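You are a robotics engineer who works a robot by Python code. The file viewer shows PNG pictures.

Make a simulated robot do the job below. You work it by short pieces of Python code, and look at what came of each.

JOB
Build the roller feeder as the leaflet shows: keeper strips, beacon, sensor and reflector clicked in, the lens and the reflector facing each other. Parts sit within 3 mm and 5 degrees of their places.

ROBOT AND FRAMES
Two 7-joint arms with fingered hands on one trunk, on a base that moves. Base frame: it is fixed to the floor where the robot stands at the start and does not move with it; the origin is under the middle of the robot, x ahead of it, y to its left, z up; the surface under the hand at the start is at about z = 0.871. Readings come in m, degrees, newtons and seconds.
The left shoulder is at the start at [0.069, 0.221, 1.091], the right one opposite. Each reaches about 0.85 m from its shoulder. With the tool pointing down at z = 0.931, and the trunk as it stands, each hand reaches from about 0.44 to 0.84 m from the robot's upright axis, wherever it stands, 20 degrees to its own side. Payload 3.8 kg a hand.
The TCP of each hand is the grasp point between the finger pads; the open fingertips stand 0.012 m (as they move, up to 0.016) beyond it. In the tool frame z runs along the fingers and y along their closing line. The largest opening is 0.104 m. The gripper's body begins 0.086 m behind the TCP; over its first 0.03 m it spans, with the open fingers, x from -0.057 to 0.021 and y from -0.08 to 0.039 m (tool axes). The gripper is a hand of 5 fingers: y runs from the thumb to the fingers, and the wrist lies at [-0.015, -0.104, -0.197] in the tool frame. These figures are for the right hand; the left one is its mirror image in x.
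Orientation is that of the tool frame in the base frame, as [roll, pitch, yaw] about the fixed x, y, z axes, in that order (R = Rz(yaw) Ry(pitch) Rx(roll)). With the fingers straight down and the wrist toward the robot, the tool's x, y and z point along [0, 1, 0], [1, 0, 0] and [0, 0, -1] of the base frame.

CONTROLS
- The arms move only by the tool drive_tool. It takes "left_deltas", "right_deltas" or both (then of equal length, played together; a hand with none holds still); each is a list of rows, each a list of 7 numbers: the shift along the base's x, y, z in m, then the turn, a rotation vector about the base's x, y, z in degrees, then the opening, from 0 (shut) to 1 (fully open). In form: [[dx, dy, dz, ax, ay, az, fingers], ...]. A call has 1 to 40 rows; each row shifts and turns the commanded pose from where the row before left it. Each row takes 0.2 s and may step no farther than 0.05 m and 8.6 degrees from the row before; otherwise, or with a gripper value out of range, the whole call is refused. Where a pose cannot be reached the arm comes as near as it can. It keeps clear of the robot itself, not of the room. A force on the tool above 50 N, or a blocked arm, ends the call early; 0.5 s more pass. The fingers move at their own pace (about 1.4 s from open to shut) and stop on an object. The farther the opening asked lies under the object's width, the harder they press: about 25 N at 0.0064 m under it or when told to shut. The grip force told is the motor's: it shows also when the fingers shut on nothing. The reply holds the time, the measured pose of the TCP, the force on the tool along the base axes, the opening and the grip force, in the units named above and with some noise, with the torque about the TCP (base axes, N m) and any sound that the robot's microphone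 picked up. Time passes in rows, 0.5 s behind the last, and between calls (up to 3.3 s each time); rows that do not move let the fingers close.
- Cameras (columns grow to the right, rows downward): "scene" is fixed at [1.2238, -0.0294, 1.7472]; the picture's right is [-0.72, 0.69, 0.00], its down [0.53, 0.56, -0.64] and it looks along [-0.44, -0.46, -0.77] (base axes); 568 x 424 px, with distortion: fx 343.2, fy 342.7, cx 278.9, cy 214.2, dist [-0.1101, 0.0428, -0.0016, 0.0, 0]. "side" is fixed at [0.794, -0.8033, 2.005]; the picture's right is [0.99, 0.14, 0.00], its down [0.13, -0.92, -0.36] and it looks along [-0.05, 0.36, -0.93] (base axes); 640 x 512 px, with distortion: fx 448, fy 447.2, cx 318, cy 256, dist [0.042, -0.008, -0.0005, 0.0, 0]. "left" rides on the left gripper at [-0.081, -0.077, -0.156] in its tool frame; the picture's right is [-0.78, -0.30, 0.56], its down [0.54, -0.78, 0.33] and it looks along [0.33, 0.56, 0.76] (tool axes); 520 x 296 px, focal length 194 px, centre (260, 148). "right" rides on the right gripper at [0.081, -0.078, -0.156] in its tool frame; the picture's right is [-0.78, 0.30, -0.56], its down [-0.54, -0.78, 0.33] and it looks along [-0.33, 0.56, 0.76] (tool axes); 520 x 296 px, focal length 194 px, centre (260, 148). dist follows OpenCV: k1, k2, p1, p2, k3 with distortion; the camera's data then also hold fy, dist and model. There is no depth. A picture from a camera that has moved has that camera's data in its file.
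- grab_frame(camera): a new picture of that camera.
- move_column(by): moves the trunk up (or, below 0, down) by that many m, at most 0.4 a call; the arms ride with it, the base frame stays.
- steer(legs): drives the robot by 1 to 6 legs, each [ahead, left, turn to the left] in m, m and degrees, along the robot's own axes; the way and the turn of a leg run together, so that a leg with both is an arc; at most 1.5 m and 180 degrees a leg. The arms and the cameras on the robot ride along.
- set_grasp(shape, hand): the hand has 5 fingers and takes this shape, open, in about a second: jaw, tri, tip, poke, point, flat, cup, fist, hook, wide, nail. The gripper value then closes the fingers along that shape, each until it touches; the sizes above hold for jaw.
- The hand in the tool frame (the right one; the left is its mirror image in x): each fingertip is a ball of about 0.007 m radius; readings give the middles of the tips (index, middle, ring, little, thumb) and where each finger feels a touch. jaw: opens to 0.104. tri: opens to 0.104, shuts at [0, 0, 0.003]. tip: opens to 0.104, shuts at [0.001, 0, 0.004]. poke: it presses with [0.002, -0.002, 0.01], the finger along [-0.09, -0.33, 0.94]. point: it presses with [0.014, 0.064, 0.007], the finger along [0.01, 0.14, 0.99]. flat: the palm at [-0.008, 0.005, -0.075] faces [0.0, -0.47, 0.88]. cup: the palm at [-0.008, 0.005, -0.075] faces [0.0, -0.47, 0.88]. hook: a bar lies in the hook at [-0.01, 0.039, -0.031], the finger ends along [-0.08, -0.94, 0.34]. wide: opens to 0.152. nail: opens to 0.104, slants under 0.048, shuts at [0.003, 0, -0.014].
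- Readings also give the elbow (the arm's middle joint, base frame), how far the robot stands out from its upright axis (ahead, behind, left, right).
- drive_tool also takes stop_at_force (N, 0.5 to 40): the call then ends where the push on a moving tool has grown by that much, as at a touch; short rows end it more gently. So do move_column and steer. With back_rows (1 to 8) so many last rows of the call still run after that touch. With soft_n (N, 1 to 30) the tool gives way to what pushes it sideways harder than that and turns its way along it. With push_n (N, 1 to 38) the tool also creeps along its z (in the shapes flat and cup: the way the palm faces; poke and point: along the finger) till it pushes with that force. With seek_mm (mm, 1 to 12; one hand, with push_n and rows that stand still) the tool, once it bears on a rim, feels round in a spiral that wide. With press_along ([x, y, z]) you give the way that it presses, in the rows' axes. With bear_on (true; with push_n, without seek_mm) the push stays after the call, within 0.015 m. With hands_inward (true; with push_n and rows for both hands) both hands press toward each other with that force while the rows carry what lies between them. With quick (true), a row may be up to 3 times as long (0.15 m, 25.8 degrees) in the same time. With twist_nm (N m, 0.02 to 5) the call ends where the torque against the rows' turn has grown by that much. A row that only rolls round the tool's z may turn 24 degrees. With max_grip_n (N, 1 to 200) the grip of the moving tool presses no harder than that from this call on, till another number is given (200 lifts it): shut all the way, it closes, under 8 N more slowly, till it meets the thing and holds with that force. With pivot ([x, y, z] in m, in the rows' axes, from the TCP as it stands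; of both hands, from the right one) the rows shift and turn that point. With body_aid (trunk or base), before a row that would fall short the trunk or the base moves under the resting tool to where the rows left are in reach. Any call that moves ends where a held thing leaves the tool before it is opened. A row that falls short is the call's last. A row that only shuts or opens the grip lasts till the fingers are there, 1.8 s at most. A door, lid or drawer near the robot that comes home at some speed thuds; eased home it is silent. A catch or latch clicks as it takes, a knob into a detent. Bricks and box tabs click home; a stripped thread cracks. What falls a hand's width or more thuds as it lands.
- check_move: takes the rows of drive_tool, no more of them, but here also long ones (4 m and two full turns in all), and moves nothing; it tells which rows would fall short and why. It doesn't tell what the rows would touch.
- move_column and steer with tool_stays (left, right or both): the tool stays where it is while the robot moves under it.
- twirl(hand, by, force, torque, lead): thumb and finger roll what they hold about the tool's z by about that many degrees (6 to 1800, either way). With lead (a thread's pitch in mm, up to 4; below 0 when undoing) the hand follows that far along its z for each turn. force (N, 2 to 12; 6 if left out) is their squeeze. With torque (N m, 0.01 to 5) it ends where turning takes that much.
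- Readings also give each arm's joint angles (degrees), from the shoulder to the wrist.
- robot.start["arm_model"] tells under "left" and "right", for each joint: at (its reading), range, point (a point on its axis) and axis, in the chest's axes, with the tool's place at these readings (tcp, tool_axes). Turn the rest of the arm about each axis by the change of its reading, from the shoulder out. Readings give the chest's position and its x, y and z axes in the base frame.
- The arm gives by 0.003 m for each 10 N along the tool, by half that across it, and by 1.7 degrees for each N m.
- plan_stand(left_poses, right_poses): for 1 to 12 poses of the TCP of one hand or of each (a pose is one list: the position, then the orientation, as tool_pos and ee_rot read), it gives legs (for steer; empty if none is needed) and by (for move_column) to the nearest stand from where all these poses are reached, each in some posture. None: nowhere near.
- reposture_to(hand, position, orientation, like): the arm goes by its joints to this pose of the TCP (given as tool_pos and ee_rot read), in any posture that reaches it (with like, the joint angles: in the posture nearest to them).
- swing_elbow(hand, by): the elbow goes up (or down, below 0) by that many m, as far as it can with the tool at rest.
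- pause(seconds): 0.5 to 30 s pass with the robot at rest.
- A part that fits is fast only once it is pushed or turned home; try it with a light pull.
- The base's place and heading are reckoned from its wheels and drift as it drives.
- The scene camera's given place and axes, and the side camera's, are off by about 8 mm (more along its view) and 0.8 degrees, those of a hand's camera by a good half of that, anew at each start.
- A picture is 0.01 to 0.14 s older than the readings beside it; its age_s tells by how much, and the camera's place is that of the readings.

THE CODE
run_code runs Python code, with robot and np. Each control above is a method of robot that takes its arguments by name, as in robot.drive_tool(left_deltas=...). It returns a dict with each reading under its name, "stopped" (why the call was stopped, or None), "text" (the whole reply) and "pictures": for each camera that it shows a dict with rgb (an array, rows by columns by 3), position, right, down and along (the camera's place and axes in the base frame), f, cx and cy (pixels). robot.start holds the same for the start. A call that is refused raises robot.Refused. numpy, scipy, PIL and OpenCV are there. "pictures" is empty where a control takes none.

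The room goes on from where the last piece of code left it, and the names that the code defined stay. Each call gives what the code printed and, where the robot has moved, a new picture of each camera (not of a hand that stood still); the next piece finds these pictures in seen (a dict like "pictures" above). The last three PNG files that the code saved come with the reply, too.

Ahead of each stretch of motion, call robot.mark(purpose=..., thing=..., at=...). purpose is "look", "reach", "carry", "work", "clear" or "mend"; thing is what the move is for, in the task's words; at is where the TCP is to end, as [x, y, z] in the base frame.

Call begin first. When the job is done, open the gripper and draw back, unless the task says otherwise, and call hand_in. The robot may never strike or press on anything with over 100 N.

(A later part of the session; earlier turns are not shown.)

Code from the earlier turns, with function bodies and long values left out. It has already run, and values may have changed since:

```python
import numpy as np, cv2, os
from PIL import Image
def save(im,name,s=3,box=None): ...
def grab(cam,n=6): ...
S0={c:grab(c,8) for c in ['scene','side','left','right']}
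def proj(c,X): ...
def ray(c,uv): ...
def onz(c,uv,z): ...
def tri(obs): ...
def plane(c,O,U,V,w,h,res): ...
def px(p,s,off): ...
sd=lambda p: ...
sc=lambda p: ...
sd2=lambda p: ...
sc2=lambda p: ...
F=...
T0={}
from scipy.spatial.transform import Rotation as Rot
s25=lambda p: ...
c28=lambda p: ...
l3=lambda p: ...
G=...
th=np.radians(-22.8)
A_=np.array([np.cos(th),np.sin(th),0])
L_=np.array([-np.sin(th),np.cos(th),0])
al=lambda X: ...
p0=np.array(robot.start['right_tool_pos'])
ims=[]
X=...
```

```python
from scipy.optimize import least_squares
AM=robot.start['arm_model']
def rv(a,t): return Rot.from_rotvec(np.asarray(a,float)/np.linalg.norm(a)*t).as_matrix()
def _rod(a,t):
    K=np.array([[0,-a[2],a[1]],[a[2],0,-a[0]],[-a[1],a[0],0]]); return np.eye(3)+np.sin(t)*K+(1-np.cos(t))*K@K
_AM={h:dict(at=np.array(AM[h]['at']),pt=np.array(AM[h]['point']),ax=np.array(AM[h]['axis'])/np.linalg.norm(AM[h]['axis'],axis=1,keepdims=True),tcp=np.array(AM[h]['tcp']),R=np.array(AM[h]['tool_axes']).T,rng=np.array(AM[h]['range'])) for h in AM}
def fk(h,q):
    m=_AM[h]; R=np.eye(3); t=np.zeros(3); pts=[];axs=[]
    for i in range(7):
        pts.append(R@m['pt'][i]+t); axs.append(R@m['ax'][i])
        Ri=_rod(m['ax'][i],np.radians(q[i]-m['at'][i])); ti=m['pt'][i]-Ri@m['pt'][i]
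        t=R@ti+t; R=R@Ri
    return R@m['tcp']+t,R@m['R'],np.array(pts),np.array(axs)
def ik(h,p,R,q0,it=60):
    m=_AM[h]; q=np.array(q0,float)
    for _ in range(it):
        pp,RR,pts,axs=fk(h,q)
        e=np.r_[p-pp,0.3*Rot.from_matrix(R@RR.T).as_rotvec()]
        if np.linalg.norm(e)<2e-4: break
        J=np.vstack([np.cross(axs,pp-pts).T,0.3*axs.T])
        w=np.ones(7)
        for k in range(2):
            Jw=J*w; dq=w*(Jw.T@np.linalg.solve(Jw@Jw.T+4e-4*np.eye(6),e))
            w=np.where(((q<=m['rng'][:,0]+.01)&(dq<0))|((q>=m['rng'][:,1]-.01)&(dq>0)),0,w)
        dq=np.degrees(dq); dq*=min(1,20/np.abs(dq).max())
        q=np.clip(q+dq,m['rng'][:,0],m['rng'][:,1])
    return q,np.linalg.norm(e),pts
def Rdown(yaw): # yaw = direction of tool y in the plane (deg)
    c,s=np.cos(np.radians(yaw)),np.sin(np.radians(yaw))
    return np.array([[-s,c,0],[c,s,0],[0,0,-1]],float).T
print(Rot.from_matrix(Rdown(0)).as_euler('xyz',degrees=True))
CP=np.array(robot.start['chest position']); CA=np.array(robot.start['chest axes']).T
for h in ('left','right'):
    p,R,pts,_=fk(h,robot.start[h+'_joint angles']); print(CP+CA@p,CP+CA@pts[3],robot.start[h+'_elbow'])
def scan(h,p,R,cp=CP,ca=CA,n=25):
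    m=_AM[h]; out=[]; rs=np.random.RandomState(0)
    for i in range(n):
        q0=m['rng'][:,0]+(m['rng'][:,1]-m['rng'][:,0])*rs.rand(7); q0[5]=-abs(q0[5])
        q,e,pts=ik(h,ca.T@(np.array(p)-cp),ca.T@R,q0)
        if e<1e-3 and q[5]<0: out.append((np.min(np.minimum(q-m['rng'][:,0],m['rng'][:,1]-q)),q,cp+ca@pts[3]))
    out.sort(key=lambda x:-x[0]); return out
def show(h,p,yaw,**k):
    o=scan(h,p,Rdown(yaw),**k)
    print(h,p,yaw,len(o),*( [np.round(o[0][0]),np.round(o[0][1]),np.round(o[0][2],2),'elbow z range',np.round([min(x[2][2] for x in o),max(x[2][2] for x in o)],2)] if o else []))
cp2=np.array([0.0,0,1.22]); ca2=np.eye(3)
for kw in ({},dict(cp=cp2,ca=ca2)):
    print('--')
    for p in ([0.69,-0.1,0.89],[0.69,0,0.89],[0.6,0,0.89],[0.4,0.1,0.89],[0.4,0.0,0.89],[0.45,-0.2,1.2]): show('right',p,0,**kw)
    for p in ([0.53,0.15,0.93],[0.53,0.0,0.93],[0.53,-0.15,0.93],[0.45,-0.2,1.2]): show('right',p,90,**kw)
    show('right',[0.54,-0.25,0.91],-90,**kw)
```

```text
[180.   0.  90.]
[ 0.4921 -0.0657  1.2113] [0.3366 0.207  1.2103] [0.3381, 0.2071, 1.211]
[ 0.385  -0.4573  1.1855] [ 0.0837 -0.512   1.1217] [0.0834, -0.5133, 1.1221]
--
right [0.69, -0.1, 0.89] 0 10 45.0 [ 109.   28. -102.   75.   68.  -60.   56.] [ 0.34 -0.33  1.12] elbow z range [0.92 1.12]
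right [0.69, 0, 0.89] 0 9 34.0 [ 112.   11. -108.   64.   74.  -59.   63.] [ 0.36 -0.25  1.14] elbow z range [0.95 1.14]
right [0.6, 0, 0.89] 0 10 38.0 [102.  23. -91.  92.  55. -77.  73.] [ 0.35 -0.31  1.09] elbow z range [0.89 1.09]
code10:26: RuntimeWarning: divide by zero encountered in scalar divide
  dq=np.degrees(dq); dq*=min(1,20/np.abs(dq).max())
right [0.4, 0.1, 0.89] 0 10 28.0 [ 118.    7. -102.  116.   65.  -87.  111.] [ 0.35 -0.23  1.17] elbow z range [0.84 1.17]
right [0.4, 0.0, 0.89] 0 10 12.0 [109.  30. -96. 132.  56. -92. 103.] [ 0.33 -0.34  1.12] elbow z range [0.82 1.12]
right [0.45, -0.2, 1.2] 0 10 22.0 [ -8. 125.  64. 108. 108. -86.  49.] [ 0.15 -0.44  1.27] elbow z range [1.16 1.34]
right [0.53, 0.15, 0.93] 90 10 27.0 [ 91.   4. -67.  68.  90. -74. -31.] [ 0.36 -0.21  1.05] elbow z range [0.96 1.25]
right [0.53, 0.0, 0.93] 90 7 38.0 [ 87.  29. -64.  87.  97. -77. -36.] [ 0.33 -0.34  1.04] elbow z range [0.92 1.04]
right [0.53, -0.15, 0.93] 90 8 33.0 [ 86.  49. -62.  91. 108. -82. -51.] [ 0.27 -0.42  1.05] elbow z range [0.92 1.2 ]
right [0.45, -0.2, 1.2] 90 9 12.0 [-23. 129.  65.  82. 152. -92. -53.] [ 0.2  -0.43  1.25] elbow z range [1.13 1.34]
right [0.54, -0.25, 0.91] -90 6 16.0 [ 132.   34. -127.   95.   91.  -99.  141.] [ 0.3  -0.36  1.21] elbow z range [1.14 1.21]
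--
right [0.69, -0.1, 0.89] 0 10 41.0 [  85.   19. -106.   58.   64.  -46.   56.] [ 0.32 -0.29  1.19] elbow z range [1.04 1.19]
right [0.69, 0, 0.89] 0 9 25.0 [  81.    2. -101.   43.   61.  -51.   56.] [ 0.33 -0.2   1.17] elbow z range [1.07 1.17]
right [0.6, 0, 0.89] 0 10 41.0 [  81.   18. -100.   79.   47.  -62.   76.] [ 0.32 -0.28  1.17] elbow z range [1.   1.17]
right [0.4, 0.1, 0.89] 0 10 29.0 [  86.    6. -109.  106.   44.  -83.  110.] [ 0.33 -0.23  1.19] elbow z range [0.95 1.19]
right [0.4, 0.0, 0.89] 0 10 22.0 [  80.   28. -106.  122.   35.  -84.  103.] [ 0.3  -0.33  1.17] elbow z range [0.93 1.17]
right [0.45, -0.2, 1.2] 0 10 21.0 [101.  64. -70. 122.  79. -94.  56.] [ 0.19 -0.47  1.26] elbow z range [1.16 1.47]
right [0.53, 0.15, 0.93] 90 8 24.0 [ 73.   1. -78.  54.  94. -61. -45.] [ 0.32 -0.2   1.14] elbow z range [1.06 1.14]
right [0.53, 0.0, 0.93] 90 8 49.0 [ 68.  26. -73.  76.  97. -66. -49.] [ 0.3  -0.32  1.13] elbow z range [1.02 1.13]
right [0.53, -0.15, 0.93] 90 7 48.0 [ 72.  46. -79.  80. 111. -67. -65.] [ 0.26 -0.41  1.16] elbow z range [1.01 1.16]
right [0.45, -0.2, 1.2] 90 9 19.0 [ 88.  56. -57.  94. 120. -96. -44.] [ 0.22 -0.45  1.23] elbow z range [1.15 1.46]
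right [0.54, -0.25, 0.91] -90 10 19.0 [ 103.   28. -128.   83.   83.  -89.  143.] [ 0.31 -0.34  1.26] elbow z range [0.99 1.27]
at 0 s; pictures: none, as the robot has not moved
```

```python
def W(a,l,z=0): return a*A_+l*L_+np.array([0,0,z])
TH=-22.8
def R2(d): c,s=np.cos(np.radians(d)),np.sin(np.radians(d)); return np.array([[c,-s],[s,c]])
def Vm(t):
    t=np.radians(t)
    if abs(t)<1e-6: return np.eye(2)
    return np.array([[np.sin(t),-(1-np.cos(t))],[1-np.cos(t),np.sin(t)]])/t
def legs_to(p0,wps):
    out=[];p=np.array(p0,float)
    for w in wps:
        d=R2(-p[2])@(np.array(w[:2])-p[:2]); t=w[2]-p[2]; v=np.linalg.solve(Vm(t),d)
        out.append([float(v[0]),float(v[1]),float(t)]); p=np.array(w,float)
    return out
def sim_legs(p0,legs,n=30):
    P=[];p=np.array(p0,float)
    for g in legs:
        for s in np.linspace(0,1,n):
            q=np.r_[p[:2]+R2(p[2])@Vm(g[2]*s)@(np.array(g[:2])*s),p[2]+g[2]*s]; P.append(q)
        p=q
    return np.array(P)
OUT=np.array([[0.25,0],[0.25,0.1],[0.25,0.2],[0.21,0.26],[0.15,0.295],[0.05,0.295],[-0.15,0.22],[-0.322,0.1]]); OUT=np.vstack([OUT,OUT*[1,-1]])
OUT=np.vstack([OUT,[[0.25,y] for y in np.linspace(-.2,.2,21)]])
def rect_d(p,r): return np.hypot(np.maximum(0,np.maximum(r[0]-p[:,0],p[:,0]-r[1])),np.maximum(0,np.maximum(r[2]-p[:,1],p[:,1]-r[3])))
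def clear(P):
    return np.array([min(rect_d(q[:2]+OUT@R2(q[2]).T,(0.478,1.26,-0.675,0.318)).min(),rect_d(q[:2]+OUT@R2(q[2]).T,(0.445,0.5,-0.6,0.13)).min()) for q in P])
p0=[0.003,0.002,22.7]
lg=legs_to(p0,[(0.36,0.70,-42),(1.01,0.62,-90)]); print(lg); print(np.round(clear(sim_legs(p0,lg,15)),3))
LOG=[]
def rep(r,hands=('left','right'),full=False):
    global last
    last=r; LOG.append({k:v for k,v in r.items() if k!='pictures'})
    if full: print(r['text']); return
    s=f"t={r.get('clock')} stopped={r.get('stopped')}"
    for h in hands:
        s+=f"\n {h}: p={r.get(h+'_tool_pos')} rot={r.get(h+'_ee_rot')} F={r.get(h+'_wrist_force')} T={r.get(h+'_wrist_torque')} w={r.get(h+'_width')} g={r.get(h+'_grasp_force')} q={r.get(h+'_joint angles')} el={r.get(h+'_elbow')}"
    known=set(robot.start.keys())
    for k in r:
        if k not in known: s+=f"\n {k}: {r[k]}"
    print(s)
robot.mark(purpose='reach',thing='red rollers',at=list(W(1.0,0.1,1.2)))
r=robot.move_column(by=0.11,tool_stays='both'); rep(r,full=True)
```

```text
[[0.24790665463207803, 0.7892369873141027, -64.7], [0.34753677801607546, 0.5780211728395094, -48.0]]
[0.134 0.145 0.154 0.159 0.162 0.161 0.157 0.155 0.141 0.128 0.116 0.107 0.101 0.096 0.093 0.093 0.085 0.085 0.092 0.097 0.1   0.102 0.101 0.099 0.096 0.09
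 0.083 0.075 0.064 0.052]
clock: 2.4
left_tool_pos: [0.493, -0.0665, 1.21]
left_ee_rot: [-179.9, 0.0, 90.1]
left_wrist_force: [-0.7, 0.3, -0.4]
left_wrist_torque: [-0.03, -0.01, -0.02]
left_width: 0.1037
left_grasp_force: 0.1
left_shape: jaw
left_fingertips: [[-0.006, 0.058, 0.0028], [0.0107, 0.0593, 0.0044], [0.0284, 0.06, 0.0003], [0.043, 0.0569, -0.0192], [0.0, -0.0599, 0.002]]
left_joint angles: [103.3, 8.4, -66.1, 87.3, 59.9, -105.8, 68.7]
left_elbow: [0.3207, 0.2369, 1.265]
right_tool_pos: [0.3851, -0.4586, 1.1852]
right_ee_rot: [-179.9, 0.0, 90.0]
right_wrist_force: [-0.2, -0.5, -0.3]
right_wrist_torque: [0.01, 0.01, 0.02]
right_width: 0.1037
right_grasp_force: 0.0
right_shape: jaw
right_fingertips: [[0.0056, 0.0587, 0.0037], [-0.0106, 0.0593, 0.0037], [-0.0276, 0.0585, 0.0], [-0.0426, 0.0575, -0.0193], [0.0002, -0.0585, 0.0022]]
right_joint angles: [21.2, 66.5, 33.4, 112.7, 73.2, -108.2, 9.1]
right_elbow: [0.0849, -0.4968, 1.117]
trunk travel left (down, up): [-0.285, 0.171]
robot x, y, heading: [0.0038, 0.001, -0.1]
stands out: [0.569, 0.322, 0.306, 0.561]
chest position: [-0.0064, -0.0002, 1.2119]
chest axes: [[0.9967, 0.0001, -0.0813], [0.0, 1.0, 0.0002], [0.0813, -0.0002, 0.9967]]
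at 2 s; pictures: scene, side
```

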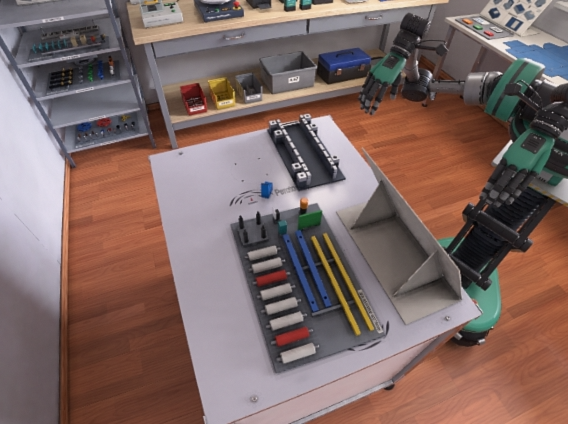

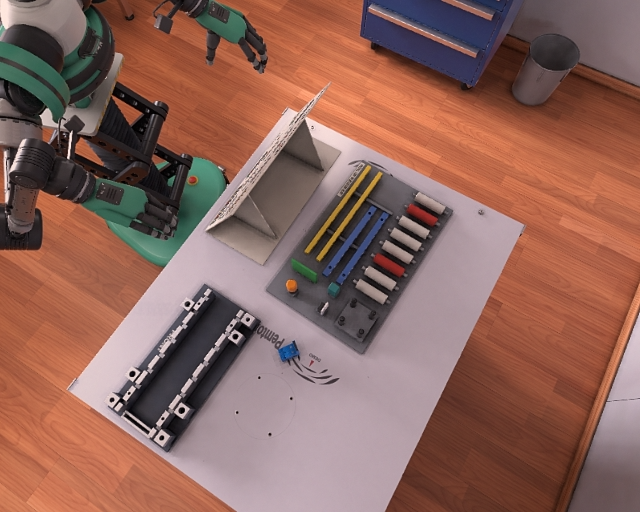

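```python
print(tri([(S0['scene'],c28((1015,412))),(S0['right'],px((1222,420),5,(0,0)))]))
for h in ('left','right'):
    r=robot.set_grasp(shape='tri',hand=h); print(r[h+'_fingertips'],r[h+'_width'])
S1={c:grab(c,6) for c in ['left','right','side','scene']}; R1=r
r=robot.steer(legs=lg); rep(r,full=True)
```

```text
(array([ 0.54  , -0.4049,  1.1363]), [array([0.64, 0.54]), array([1.44, 0.4 ])])
[[-0.0087, 0.058, 0.0026], [0.0086, 0.0586, 0.0046], [0.0253, -0.0067, -0.052], [0.0374, -0.0095, -0.0566], [0.0, -0.0599, 0.002]] 0.1023
[[0.0083, 0.0577, 0.0026], [-0.0087, 0.0592, 0.0035], [-0.0259, -0.006, -0.0502], [-0.0372, -0.0093, -0.0561], [0.0002, -0.0585, 0.0022]] 0.1021
clock: 12.3
left_tool_pos: [0.9529, -0.254, 1.2105]
left_ee_rot: [-179.9, 0.0, -21.1]
left_wrist_force: [0.8, 0.0, 0.2]
left_wrist_torque: [-0.01, 0.02, 0.02]
left_width: 0.1023
left_grasp_force: 0.0
left_shape: tri
left_fingertips: [[-0.0087, 0.058, 0.0026], [0.0086, 0.0586, 0.0046], [0.0243, -0.0073, -0.0551], [0.0359, -0.0089, -0.0608], [-0.0001, -0.0595, 0.0014]]
left_joint angles: [103.3, 8.4, -66.0, 87.3, 59.9, -105.8, 68.7]
left_elbow: [1.2934, -0.2021, 1.2645]
right_tool_pos: [0.6258, -0.0129, 1.1844]
right_ee_rot: [-180.0, 0.1, -21.1]
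right_wrist_force: [-0.1, -0.2, -0.6]
right_wrist_torque: [-0.03, 0.01, -0.03]
right_width: 0.1021
right_grasp_force: 0.1
right_shape: tri
right_fingertips: [[0.0083, 0.0577, 0.0026], [-0.0087, 0.0592, 0.0035], [-0.0255, -0.0073, -0.0546], [-0.0362, -0.0083, -0.0613], [0.001, -0.06, 0.0021]]
right_joint angles: [21.2, 66.5, 33.3, 112.7, 73.2, -108.2, 9.2]
right_elbow: [0.7024, 0.2816, 1.1171]
trunk travel left (down, up): [-0.282, 0.174]
robot x, y, heading: [1.1919, 0.182, -111.4]
stands out: [0.569, 0.356, 0.34, 0.561]
chest position: [1.1949, 0.1875, 1.211]
chest axes: [[-0.3597, -0.9295, -0.0815], [0.9326, -0.3609, -0.0005], [-0.029, -0.0762, 0.9967]]
cut short: leg 1
at 12 s; pictures: scene, right, left, side
```

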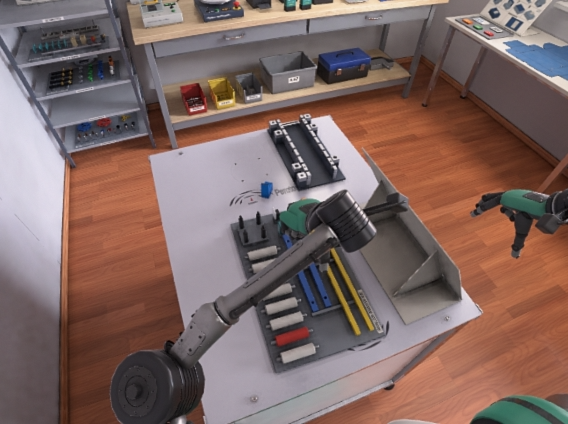

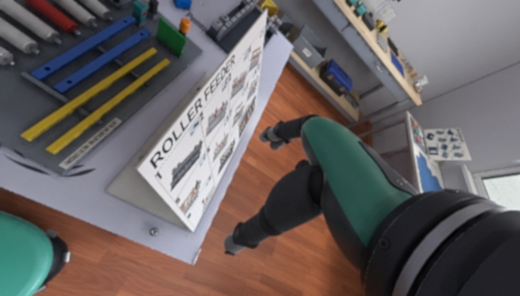

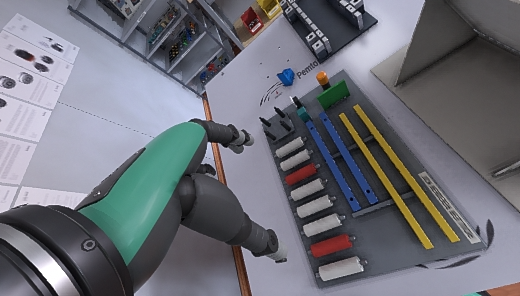

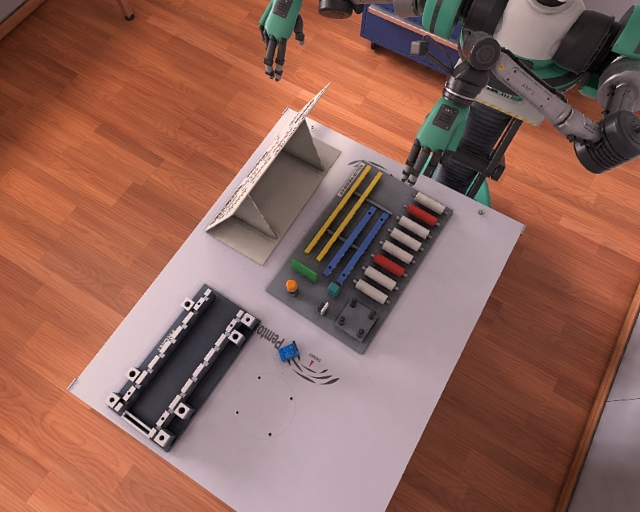

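```python
print(r['stopped'],r.get('cut short'))
R2_=r
S2={c:grab(c,6) for c in ['left','right','side','scene']}
for c in ('left','right'): print({k:v for k,v in S2[c].items() if k not in('rgb','f32')})
save(S2['left']['rgb'],'a.png',5.5,(230,0,510,296))
save(S2['right']['rgb'],'b.png',5,(0,0,300,280))
```

```text
None leg 1
{'position': array([ 0.9048, -0.1512,  1.3664]), 'right': array([-0.6178,  0.5561, -0.556 ]), 'down': array([ 0.7782,  0.5337, -0.331 ]), 'along': array([ 0.1126, -0.6371, -0.7625]), 'f': 194.3, 'cx': 260.0, 'cy': 148.0, 'age_s': 0.042}
{'position': array([0.7283, 0.0305, 1.3414]), 'right': array([-0.8311,  0.0033,  0.556 ]), 'down': array([-0.2181,  0.9179, -0.3316]), 'along': array([-0.5114, -0.3968, -0.7622]), 'f': 194.3, 'cx': 260.0, 'cy': 148.0, 'age_s': 0.035}
at 12 s; pictures: a.png, b.png
```

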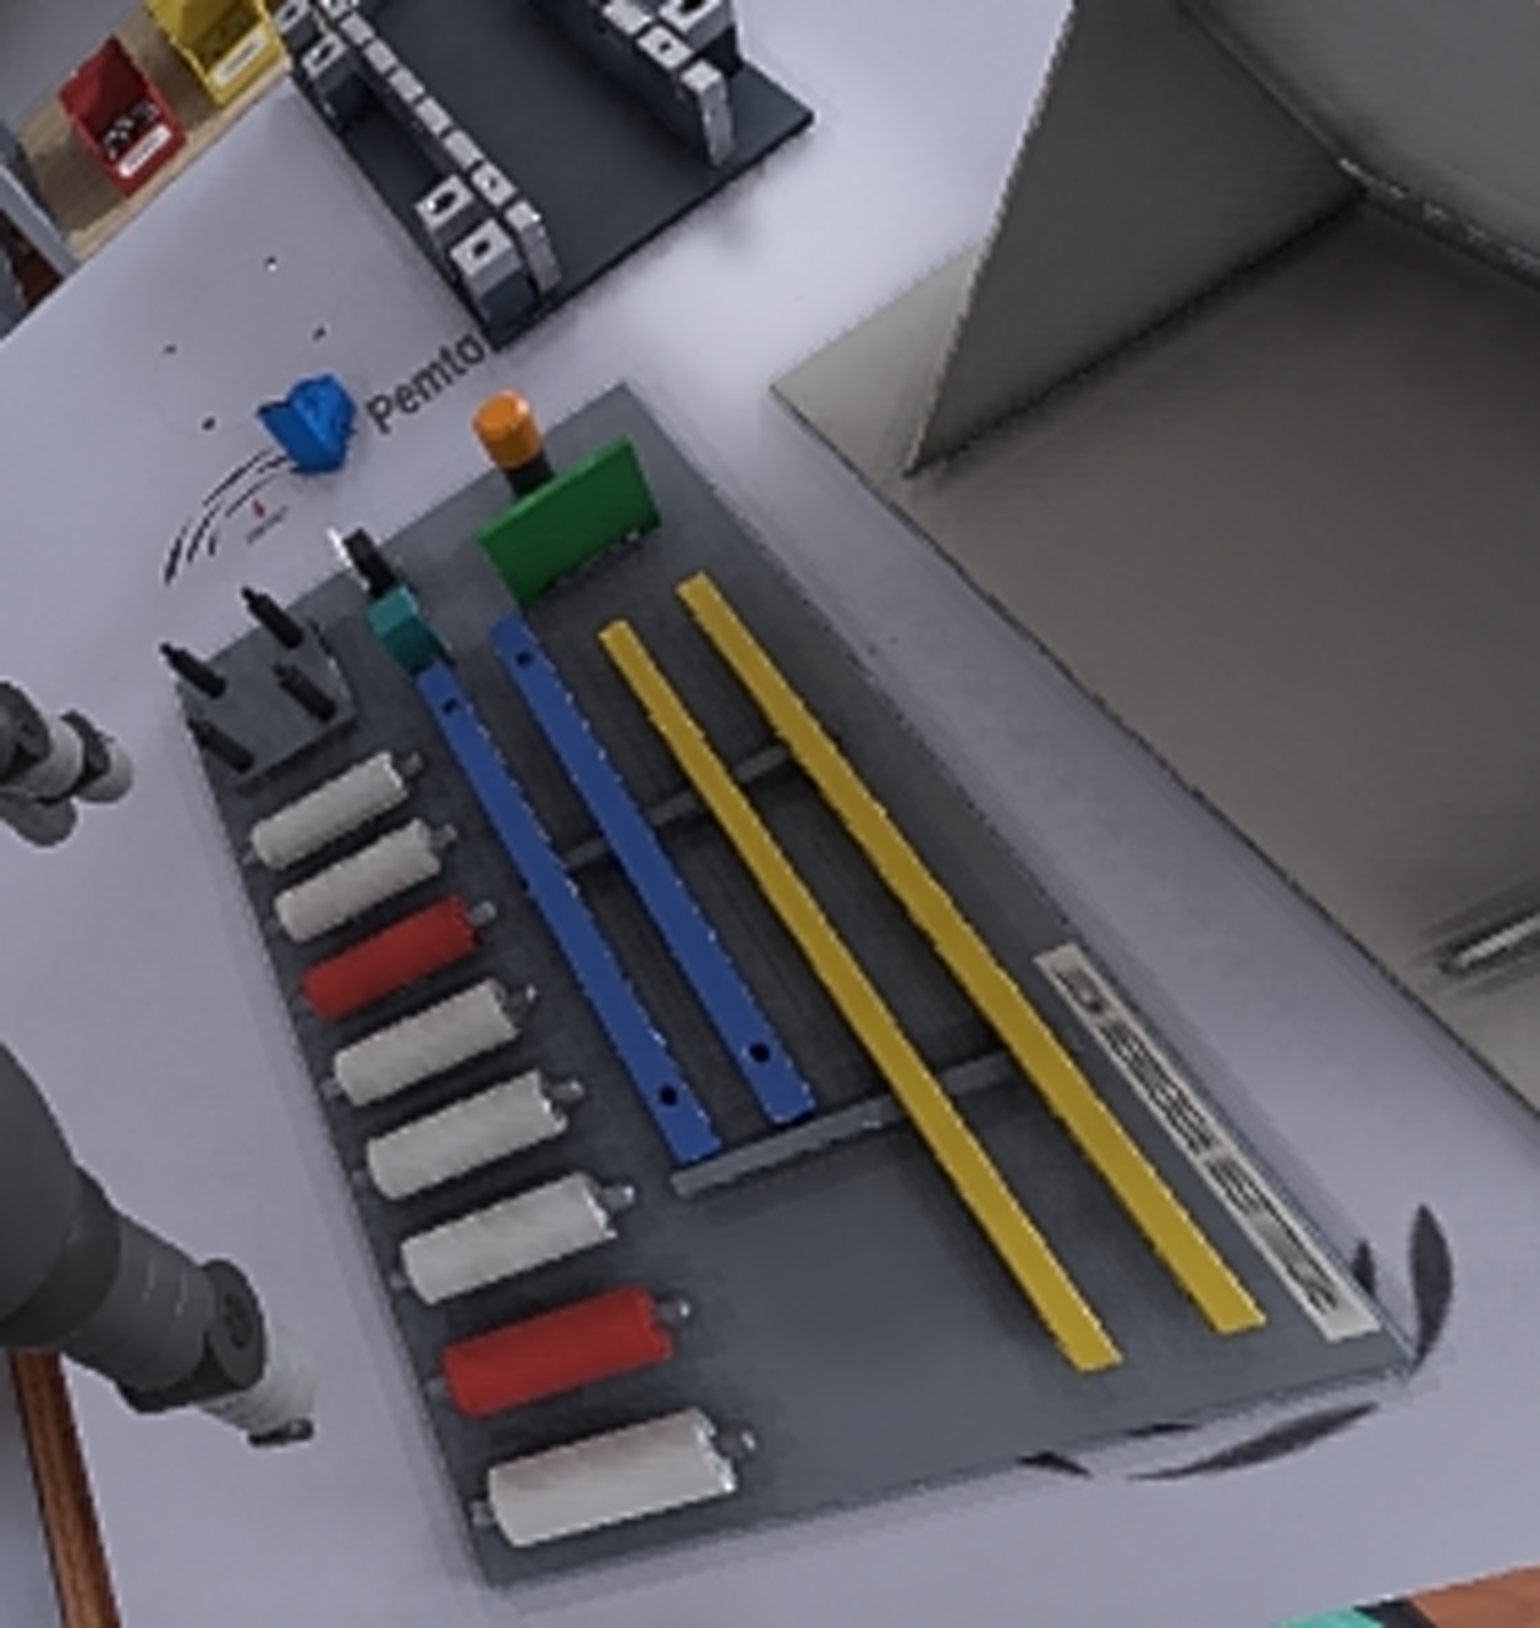

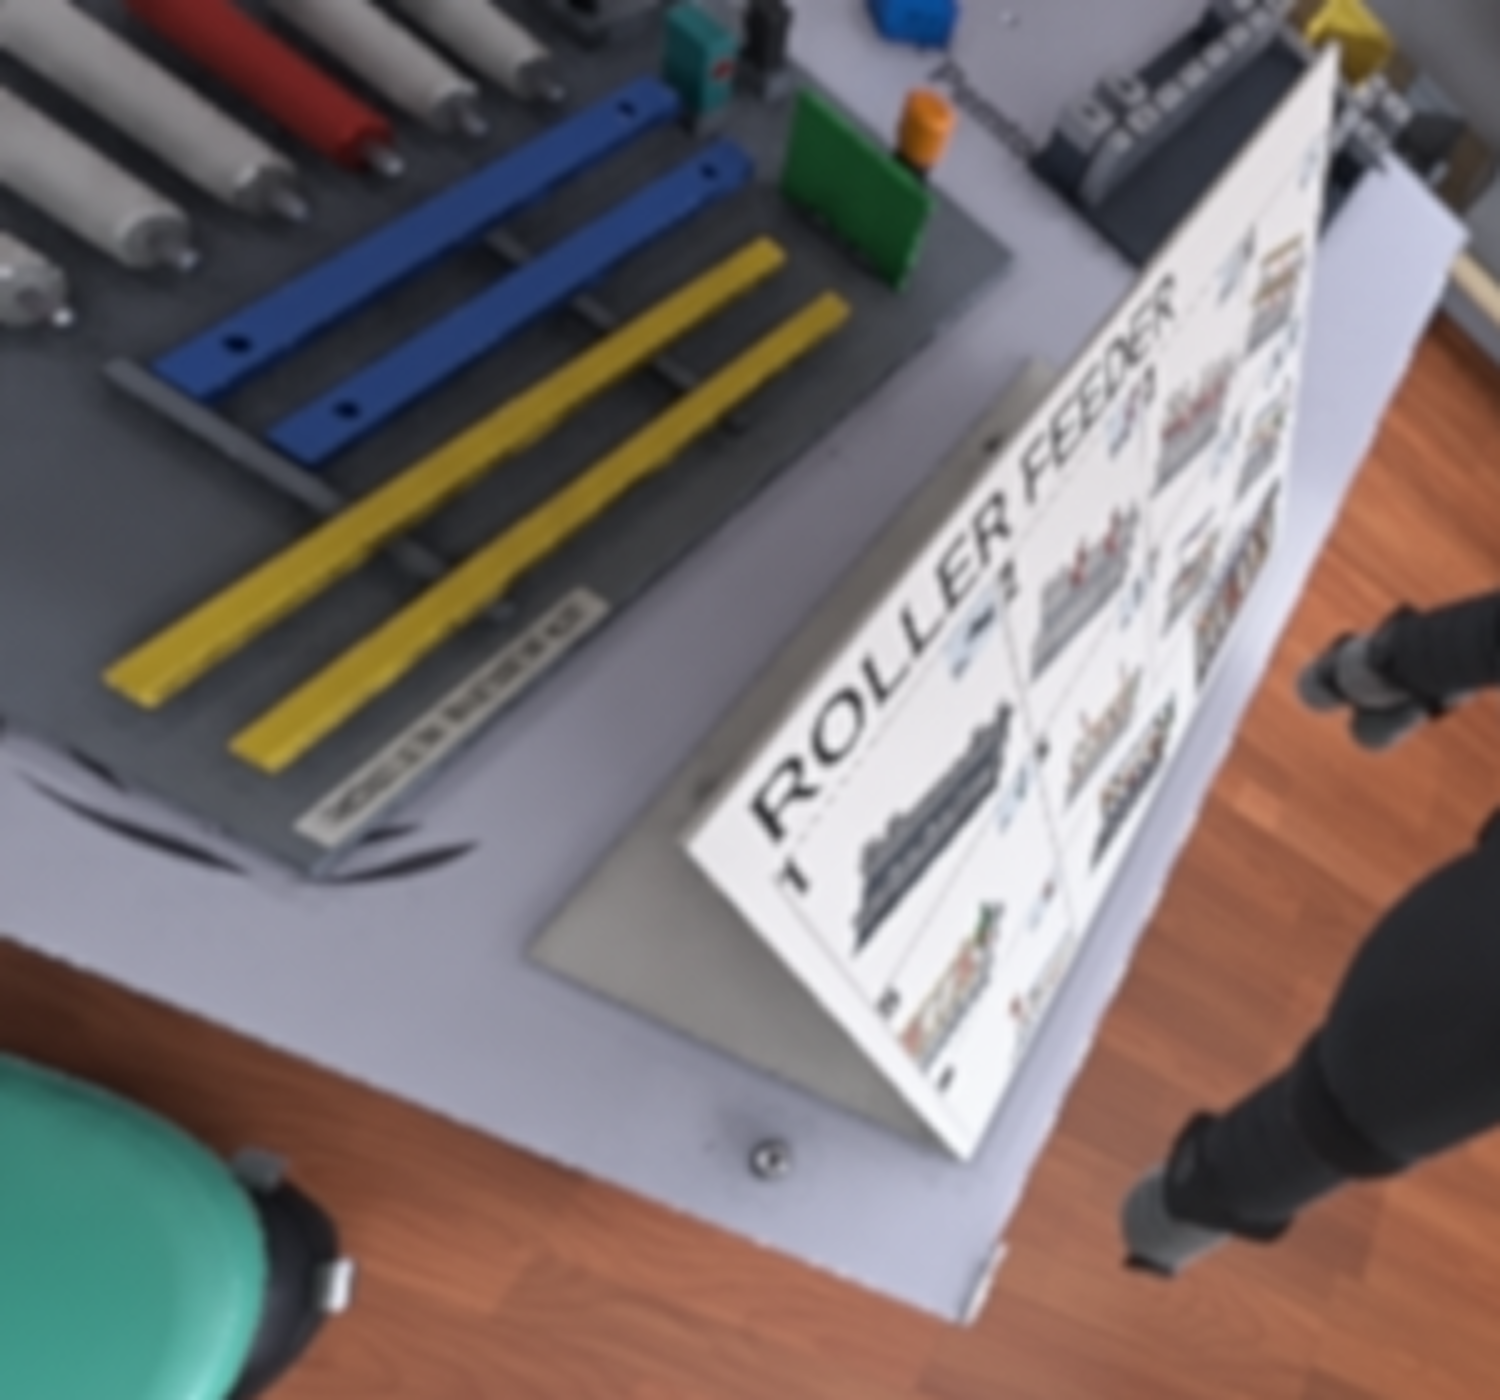

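```python
def ortho(R):
    u,s,v=np.linalg.svd(R); return u@v
def grab(cam,n=6):
    ims=[];ps=[];Rs=[]
    for i in range(n):
        d=robot.grab_frame(camera=cam)['pictures'][cam]
        ims.append(d['rgb'].astype(np.float32)); ps.append(d['position']); Rs.append(np.array([d['right'],d['down'],d['along']]).T)
    d=dict(d); d['f32']=np.mean(ims,0); d['rgb']=np.clip(d['f32']+.5,0,255).astype(np.uint8)
    d['position']=np.mean(ps,0); R=ortho(np.mean(Rs,0)); d['right'],d['down'],d['along']=R.T; d['psd']=np.std(ps,0); d['cam']=cam
    return d
S2={c:grab(c,8) for c in ['left','right','side','scene']}
print(S2['left']['psd'],S2['right']['psd'])
rr=robot.grab_frame(camera='left'); print(rr.keys())
def Rc(c): return np.array([c['right'],c['down'],c['along']]).T
def Rtool(r,h): return Rot.from_euler('xyz',r[h+'_ee_rot'],degrees=True).as_matrix()
for h in ('left','right'):
    for r_,S in ((robot.start,S0),(R1,S1),(R2_,S2)):
        R=Rtool(r_,h); print(h,R.T@(S[h]['position']-r_[h+'_tool_pos']),(R.T@Rc(S[h])).T.ravel())
```

```text
[0. 0. 0.] [0. 0. 0.]
dict_keys(['stopped', 'text', 'taken', 'pictures'])
left [-0.0812 -0.0754 -0.1549] [-0.7769 -0.2976  0.555   0.5347 -0.7773  0.3317  0.3327  0.5544  0.7629]
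left [-0.0801 -0.0788 -0.1558] [-0.7762 -0.2956  0.5569  0.5348 -0.7766  0.3332  0.334   0.5564  0.7608]
left [-0.0819 -0.0789 -0.1558] [-0.7766 -0.2954  0.5565  0.5339 -0.7775  0.3323  0.3344  0.5552  0.7615]
right [ 0.0824 -0.0771 -0.1546] [-0.7772  0.2957 -0.5555 -0.5339 -0.7772  0.3332 -0.3331  0.5555  0.7619]
right [ 0.0824 -0.077  -0.1546] [-0.7773  0.2957 -0.5554 -0.5337 -0.7774  0.3331 -0.3332  0.5553  0.762 ]
right [ 0.0797 -0.0774 -0.1571] [-0.7776  0.2961 -0.5546 -0.5333 -0.7778  0.3325 -0.333   0.5544  0.7628]
at 12 s; pictures: none, as the robot has not moved
```

```python
for h in ('left','right'):
    for r_ in (robot.start,LOG[0],R1): print(h,r_[h+'_tool_pos'],r_[h+'_ee_rot'])
    for S in (S0,S1): print(S[h]['position'])
    print(seen[h]['position'],S2[h]['position'])
VIEWS={}  # name -> (camdict, camname, stand)
OBS=[]    # (view, landmark, uv, sigma)
VIEWS['side']=(S0['side'],'side',0); VIEWS['scene']=(S0['scene'],'scene',0)
VIEWS['L0']=(S0['left'],'left',0); VIEWS['R0']=(S0['right'],'right',0)
VIEWS['L2']=(S2['left'],'left',1); VIEWS['R2']=(S2['right'],'right',1)
for k,(a,b) in F.items():
    s=0.8 if k.startswith('tray') or k.endswith('Top') else 0.3
    OBS+= [('side',k,a,s),('scene',k,b,s)]
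nm={'side':'side','scene':'scene','left':'L0','right':'R0'}
for k,o in G.items():
    for c,p in o:
        if k=='leafTR' and c=='side': continue
        OBS.append((nm[c],k,p,0.7))
for k,p in dict(r1a=(759,1052),r1b=(524,657),r2a=(667,1095),r2b=(450,706),beac=(482,248),postBL=(445,203),kBL=(490,183),kFL=(663,48),postBR=(319,57),dot1=(319,333),dot2=(270,263),dot3=(169,349),dot4=(208,424),K1L=(1243,1326),K1R=(690,578),K2L=(1101,1363),K2R=(610,626)).items():
    OBS.append(('L2',k,px(p,5.5,(230,0)),0.4))
for k,p in dict(trayC1=(623,384),standR=(770,385),beacTop=(503,415)).items(): OBS.append(('L2',k,px(p,5.5,(230,0)),0.8))
for k,p in dict(r2a=(237,344),r1a=(345,410),r2b=(625,107),r1b=(708,172),K2L=(124,688),K1L=(250,754),K2R=(776,247),K1R=(842,301)).items(): OBS.append(('R2',k,px(p,5,(0,0)),0.4))
for k,p in dict(trayC1=(1012,263),standL=(527,955),screwFL=(770,1160),leafTL=(683,845),leafTR=(1337,47),leafBL=(965,1160),tFR=(1468,235),standR=(1030,356)).items(): OBS.append(('R2',k,px(p,5,(0,0)),0.8))
for k,p in dict(dot3=(675,1086),dot4=(728,996)).items(): OBS.append(('side',k,s25(p),0.4))
for k,p in dict(dot3=(660,459),dot4=(680,506)).items(): OBS.append(('scene',k,c28(p),0.4))
for k,p in dict(K1L=(801,110),K1R=(360,717),K2L=(880,154),K2R=(443,772)).items(): OBS.append(('side',k,sd2(p),0.5))
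for k,p in dict(K1L=(1215,1118),K1R=(838,347),K2L=(1108,1155),K2R=(743,370)).items(): OBS.append(('scene',k,sc2(p),0.5))
for k,p in dict(r2a=(520,170)).items(): OBS.append(('L0',k,px(p,5,(220,30)),0.5))
OBS.append(('L0','r2b',l3((1210,77)),0.6))
OBS.append(('R0','trayC1',px((1146,714),5,(0,0)),0.8)) if False else None
CAL={c:np.zeros(6) for c in ('side','scene','left','right')}   # correction in camera axes: shift, rotvec
STAND={0:np.zeros(3),1:np.zeros(3)}  # world = Rz(th)*(p-pivot)+pivot+(dx,dy)
PIV={0:np.zeros(2),1:np.array([1.0,-0.2])}
DV={}
LM={}
def o2w(p,st,S=None):
    S=STAND[st] if S is None else S; R=_rod(np.array([0,0,1.]),S[2]); pv=np.r_[PIV[st],0]
    return (np.asarray(p,float)-pv)@R.T+pv+np.r_[S[:2],0]
def w2o(p,st):
    S=STAND[st]; R=_rod(np.array([0,0,1.]),S[2]); pv=np.r_[PIV[st],0]
    return (np.asarray(p,float)-pv-np.r_[S[:2],0])@R+pv
def rvm(v):
    n=np.linalg.norm(v); return np.eye(3) if n<1e-12 else _rod(v/n,n)
def camw(c,cam,st,cal=None,S=None,dv=None):
    cal=CAL[cam] if cal is None else cal; R=Rc(c); p=c['position']+R@cal[:3]; R=R@rvm(cal[3:])
    if dv is not None: p=p+dv[:3]; R=rvm(dv[3:])@R
    if cam in('left','right') and st is not None:
        S=STAND[st] if S is None else S; p=o2w(p,st,S); R=_rod(np.array([0,0,1.]),S[2])@R
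    d=dict(c); d['position']=p; d['right'],d['down'],d['along']=R.T; return d
def V(n):
    c,cam,st=VIEWS[n]; return camw(c,cam,st,dv=DV.get(n))
ZPRI=[('dot1',0.871,0.002),('dot2',0.871,0.002),('dot3',0.871,0.002),('dot4',0.871,0.002)]
TOOLOBS=[]  # (cam, point in nominal camera axes, uv, sigma)
EXTRA=[]
def BA(verbose=True,fixcal=False):
    from scipy.sparse import lil_matrix
    names=sorted({o[1] for o in OBS if sum(1 for q in OBS if q[1]==o[1])>=2})
    for k in names:
        if k not in LM: LM[k]=tri([(V(o[0]),o[2]) for o in OBS if o[1]==k])[0]
    hv=[n for n in VIEWS if VIEWS[n][1] in('left','right') and any(o[0]==n for o in OBS)]
    sts=[s for s in STAND if s!=0]
    idx={};x0=[]
    def add(k,v): idx[k]=slice(len(x0),len(x0)+len(v)); x0.extend(v)
    for c in CAL: add(('c',c),CAL[c])
    for s in sts: add(('s',s),STAND[s])
    for n in hv: add(('v',n),DV.get(n,np.zeros(6)))
    for k in names: add(('l',k),LM[k])
    byv={n:[o for o in OBS if o[0]==n and o[1] in names] for n in VIEWS}
    byv={n:v for n,v in byv.items() if v}
    def res(x,dep=None):
        out=[]
        def put(v,*ks):
            v=np.atleast_1d(v); 
            if dep is not None: dep.append((len(v),ks))
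            out.append(v)
        for n,os_ in byv.items():
            c,cam,st=VIEWS[n]; hand=cam in('left','right')
            cw=camw(c,cam,st,x[idx['c',cam]],x[idx['s',st]] if st else np.zeros(3),x[idx['v',n]] if hand else None)
            e=(proj(cw,[x[idx['l',o[1]]] for o in os_])-np.array([o[2] for o in os_]))/np.array([o[3] for o in os_])[:,None]
            for o,ee in zip(os_,e): put(ee,('c',cam),('s',st),('v',n),('l',o[1]))
        for c in CAL:
            s=[.006,.006,.012]+[np.radians(.6)]*3 if c in('side','scene') else [.0035,.0035,.006]+[np.radians(.35)]*3
            put(x[idx['c',c]]/s,('c',c))
        for s in sts: put(x[idx['s',s]]/[.05,.05,.05],('s',s))
        for n in hv: put(x[idx['v',n]]/([.0008]*3+[np.radians(.08)]*3),('v',n))
        for k,z,s in ZPRI:
            if ('l',k) in idx: put((x[idx['l',k]][2]-z)/s,('l',k))
        for cam,P,uv,s in TOOLOBS:
            cal=x[idx['c',cam]]; q=rvm(cal[3:]).T@(P-cal[:3]); put((np.array([260,148])+194.3*q[:2]/q[2]-uv)/s,('c',cam))
        for fn,ks in EXTRA: put(fn(*[x[idx[k]] for k in ks]),*ks)
        return np.concatenate(out)
    x0=np.array(x0); dep=[]; r0=res(x0,dep); Sp=lil_matrix((len(r0),len(x0)),dtype=int); i=0
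    for n,ks in dep:
        for k in ks:
            if k in idx: Sp[i:i+n,idx[k]]=1
        i+=n
    from scipy.optimize._numdiff import approx_derivative,group_columns
    grp=group_columns(Sp); x=x0
    for it in range(8):
        r=res(x); J=approx_derivative(res,x,method='2-point',abs_step=1e-6,f0=r,sparsity=(Sp,grp)).toarray()
        w=1/np.sqrt(1+(r/2.5)**2) if it>1 else np.ones(len(r))
        H=(J*w[:,None]**2).T@J; x=x-np.linalg.solve(H+1e-6*np.eye(len(x)),(J*w[:,None]**2).T@r)
    C=np.linalg.inv(H); sdv=np.sqrt(np.diag(C))
    for c in CAL: CAL[c]=x[idx['c',c]]
    for s in sts: STAND[s]=x[idx['s',s]]
    for n in hv: DV[n]=x[idx['v',n]]
    for k in names: LM[k]=x[idx['l',k]]
    if verbose:
        print('rms',np.sqrt(np.mean(res(x)**2)))
        for c in CAL: print(c,np.round(CAL[c][:3]*1e3,1),np.round(np.degrees(CAL[c][3:]),2),'+-',np.round(sdv[idx['c',c]][:3]*1e3,1),np.round(np.degrees(sdv[idx['c',c]][3:]),2))
        for s in sts[-3:]: print('stand',s,np.round(STAND[s][:2]*1e3,1),np.round(np.degrees(STAND[s][2]),2))
        for n,os_ in byv.items():
            e=proj(V(n),[LM[o[1]] for o in os_])-np.array([o[2] for o in os_])
            bad=[(o[1],np.round(ee,1)) for o,ee in zip(os_,e) if np.linalg.norm(ee)>3.5*o[3]]
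            if bad: print(' bad',n,bad)
BA()
for k in LM: print(k,np.round([LM[k]@A_,LM[k]@L_,LM[k][2]],4))
```

```text
left [0.4912, -0.0668, 1.2111] [180.0, 0.0, 90.1]
left [0.493, -0.0665, 1.21] [-179.9, 0.0, 90.1]
left [0.493, -0.0673, 1.2107] [-179.9, 0.0, 90.1]
[ 0.4159 -0.1481  1.366 ]
[ 0.4146 -0.1475  1.3666]
[ 0.9048 -0.1512  1.3664] [ 0.9048 -0.1512  1.3664]
right [0.3849, -0.4582, 1.1857] [180.0, 0.0, 90.0]
right [0.3851, -0.4586, 1.1852] [-179.9, 0.0, 90.0]
right [0.3847, -0.4581, 1.1856] [180.0, 0.0, 90.0]
[ 0.3078 -0.3758  1.3403]
[ 0.3077 -0.3757  1.3402]
[0.7283 0.0305 1.3414] [0.7283 0.0305 1.3414]
rms 0.4016192370952666
side [1.9 0.7 3.3] [ 0.04 -0.22  0.11] +- [4.5 4.4 6.4] [0.22 0.21 0.24]
scene [ 1.   5.6 -4.1] [-0.22  0.14 -0.29] +- [4.2 4.  6.1] [0.17 0.21 0.25]
left [ 2.5 -1.3 -0.2] [0.1  0.31 0.41] +- [2.8 2.6 3. ] [0.2  0.21 0.2 ]
right [-0.6  0.3 -7.7] [ 0.01  0.12 -0.38] +- [2.6 2.7 3.4] [0.2  0.19 0.23]
stand 1 [-25.9   4.1] -0.89
K1L [0.8025 0.2444 0.8962]
K1R [ 0.7858 -0.0753  0.8974]
K2L [0.8403 0.2426 0.8957]
K2R [ 0.8243 -0.078   0.8966]
beac [ 0.7632 -0.3078  0.9246]
beacTop [ 0.8104 -0.1818  0.945 ]
dot1 [ 0.8554 -0.4064  0.871 ]
dot2 [ 0.8551 -0.4998  0.8712]
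dot3 [ 0.9481 -0.5001  0.8715]
dot4 [ 0.9482 -0.4071  0.8706]
kBL [ 0.7384 -0.3405  0.9281]
kBR [ 0.7299 -0.5918  0.9295]
kFL [ 0.6385 -0.3373  0.9271]
kFR [ 0.6301 -0.5876  0.9287]
leafBL [0.5088 0.2605 0.8696]
leafBR [ 0.5073 -0.1558  0.8641]
leafTL [0.6582 0.2616 1.1317]
leafTR [ 0.6556 -0.1594  1.1334]
postBL [ 0.7614 -0.3581  0.9247]
postBR [ 0.7554 -0.5565  0.9266]
postFL [ 0.6137 -0.352   0.9251]
postFR [ 0.607  -0.5509  0.926 ]
r1a [0.8739 0.1175 0.8895]
r1b [ 0.8636 -0.0823  0.9072]
r2a [0.9118 0.1173 0.8892]
r2b [ 0.9047 -0.0818  0.908 ]
refl [ 0.6045 -0.6189  0.926 ]
screwBL [1.1359 0.2868 0.8728]
screwFL [0.5826 0.2903 0.8708]
sens [ 0.7514 -0.6247  0.9266]
sensTop [ 0.9024 -0.1309  0.9356]
standL [0.7    0.2614 0.8732]
standR [ 0.7003 -0.1566  0.8725]
tBL [1.256  0.3085 0.8731]
tFL [0.4768 0.316  0.8674]
tFR [ 0.4725 -0.6643  0.8686]
trayC1 [ 0.7457 -0.2103  0.8749]
trayC2 [ 1.0429 -0.2282  0.8744]
trayC3 [1.0676 0.2505 0.8729]
at 12 s; pictures: none, as the robot has not moved
```

```python
# nominal camera in tool frame
CT={'right':(np.array([0.081,-0.0777,-0.1557]),ortho(np.array([[-0.7772,0.2957,-0.5555],[-0.5339,-0.7773,0.3327],[-0.3333,0.5553,0.762]]).T)),
    'left':(np.array([-0.081,-0.0777,-0.1557]),ortho(np.array([[-0.7772,-0.2957,0.5555],[0.5339,-0.7773,0.3327],[0.3333,0.5553,0.762]]).T))}
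def camtool(h,rgb=None):
    p,R=CT[h]; c=dict(position=p,right=R[:,0],down=R[:,1],along=R[:,2],f=194.3,cx=260.,cy=148.,rgb=rgb)
    return camw(c,h,None)
def zoom(im,box,s):
    x0,y0,x1,y1=box
    M=np.array([[s,0,(-x0+.5)*s-.5],[0,s,(-y0+.5)*s-.5]],float)
    return cv2.warpAffine(im,M,(int((x1-x0)*s),int((y1-y0)*s)),flags=cv2.INTER_CUBIC),(lambda uv:np.asarray(uv)*s+M[:,2])
def poly(im,pts,col,closed=True,t=1):
    cv2.polylines(im,[np.round(np.asarray(pts)*16).astype(np.int32)],closed,col,t,cv2.LINE_AA,4)
def sphere(c,X,r):
    d=X-c['position']; n=np.linalg.norm(d); d=d/n; u=np.cross(d,[0.3,0.2,1]); u/=np.linalg.norm(u); v=np.cross(d,u)
    t=np.linspace(0,2*np.pi,40); return proj(c,X+r*(np.outer(np.cos(t),u)+np.outer(np.sin(t),v)))
def gam(im,g=0.6): return (255*(im/255.)**g).astype(np.uint8)
ims=[]
for h,boxes in (('left',[(205,115,265,165),(240,220,300,270)]),('right',[(250,112,310,162),(215,218,275,268)])):
    c=camtool(h); row=[]
    for b in boxes:
        im,f=zoom(gam(S2[h]['rgb']),b,11)
        for X in np.array(R2_[h+'_fingertips'])[[0,1,4]]: poly(im,f(sphere(c,X,0.007)),(255,255,0))
        row.append(im)
    ims.append(np.hstack(row))
Image.fromarray(np.vstack(ims)).save('a.png')
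```

```text
at 12 s; pictures: a.png
```

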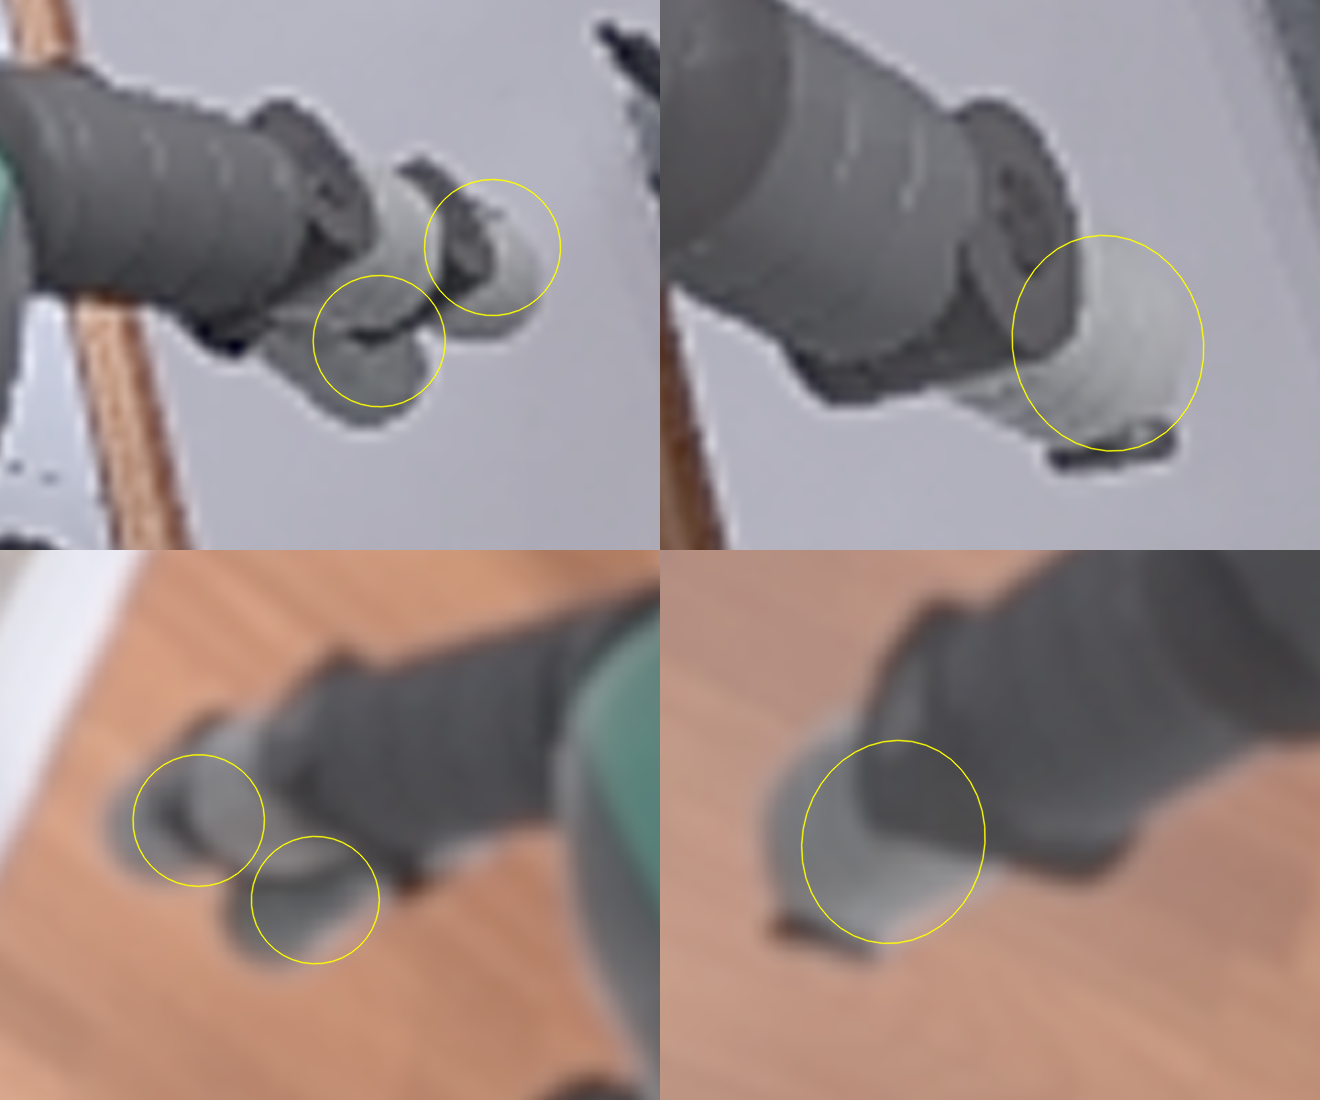

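```python
def tipobs(h,P,uv,s=0.8):
    p,R=CT[h]; TOOLOBS.append((h,R.T@(np.array(P)-p),np.array(uv),s))
tipobs('left',[-0.0085,0.0579,0.0026],px((472,272),11,(205,115)))
tipobs('left',[0.0087,0.059,0.004],px((363,362),11,(205,115)))
tipobs('left',[0,-0.0595,0.0019],px((1092-660,350),11,(240,220)),1.0)
tipobs('right',[0.0085,0.0579,0.0026],px((172,822-550),11,(250,112)))
tipobs('right',[-0.0087,0.059,0.004],px((285,912-550),11,(250,112)))
tipobs('right',[0,-0.0595,0.0019],px((856-660,846-550),11,(215,218)),1.0)
BA()
def AL(X): X=np.asarray(X); return np.stack([X@A_,X@L_,X[...,2]],-1)
def rect(c,a0,a1,l0,l1,z,res,grid=0.02,g=0.8):
    # picture: right = +a, down = -l
    im=gam(plane(c,W(a0,l1,z),A_,-L_,a1-a0,l1-l0,res),g).copy()
    if grid:
        for a in np.arange(np.ceil(a0/grid),a1/grid)*grid:
            x=int(round((a-a0)/res)); cv2.line(im,(x,0),(x,8),(255,255,0),1); cv2.putText(im,'%d'%round(a*1000),(x-12,20),0,0.35,(255,255,0),1)
        for l in np.arange(np.ceil(l0/grid),l1/grid)*grid:
            y=int(round((l1-l)/res)); cv2.line(im,(0,y),(8,y),(255,255,0),1); cv2.putText(im,'%d'%round(l*1000),(10,y+4),0,0.35,(255,255,0),1)
    return im
Image.fromarray(np.hstack([rect(V(n),0.92,1.08,-0.11,0.27,0.887,0.0004) for n in ('side','scene','L2')])).save('a.png')
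```

```text
rms 0.41435972438081725
side [2.2 1.9 1.1] [ 0.01 -0.21  0.04] +- [4.3 4.3 3.9] [0.21 0.21 0.21]
scene [-0.5  4.3 -4.4] [-0.24  0.11 -0.34] +- [3.6 3.7 4. ] [0.17 0.2  0.23]
left [ 4.1 -3.7 -1.8] [0.02 0.25 0.39] +- [0.9 0.9 1.3] [0.18 0.19 0.16]
right [ 2.5 -0.4 -7.3] [-0.01  0.11 -0.56] +- [0.8 1.  1.4] [0.19 0.17 0.17]
stand 1 [-22.7   1.7] -0.93
at 12 s; pictures: a.png
```

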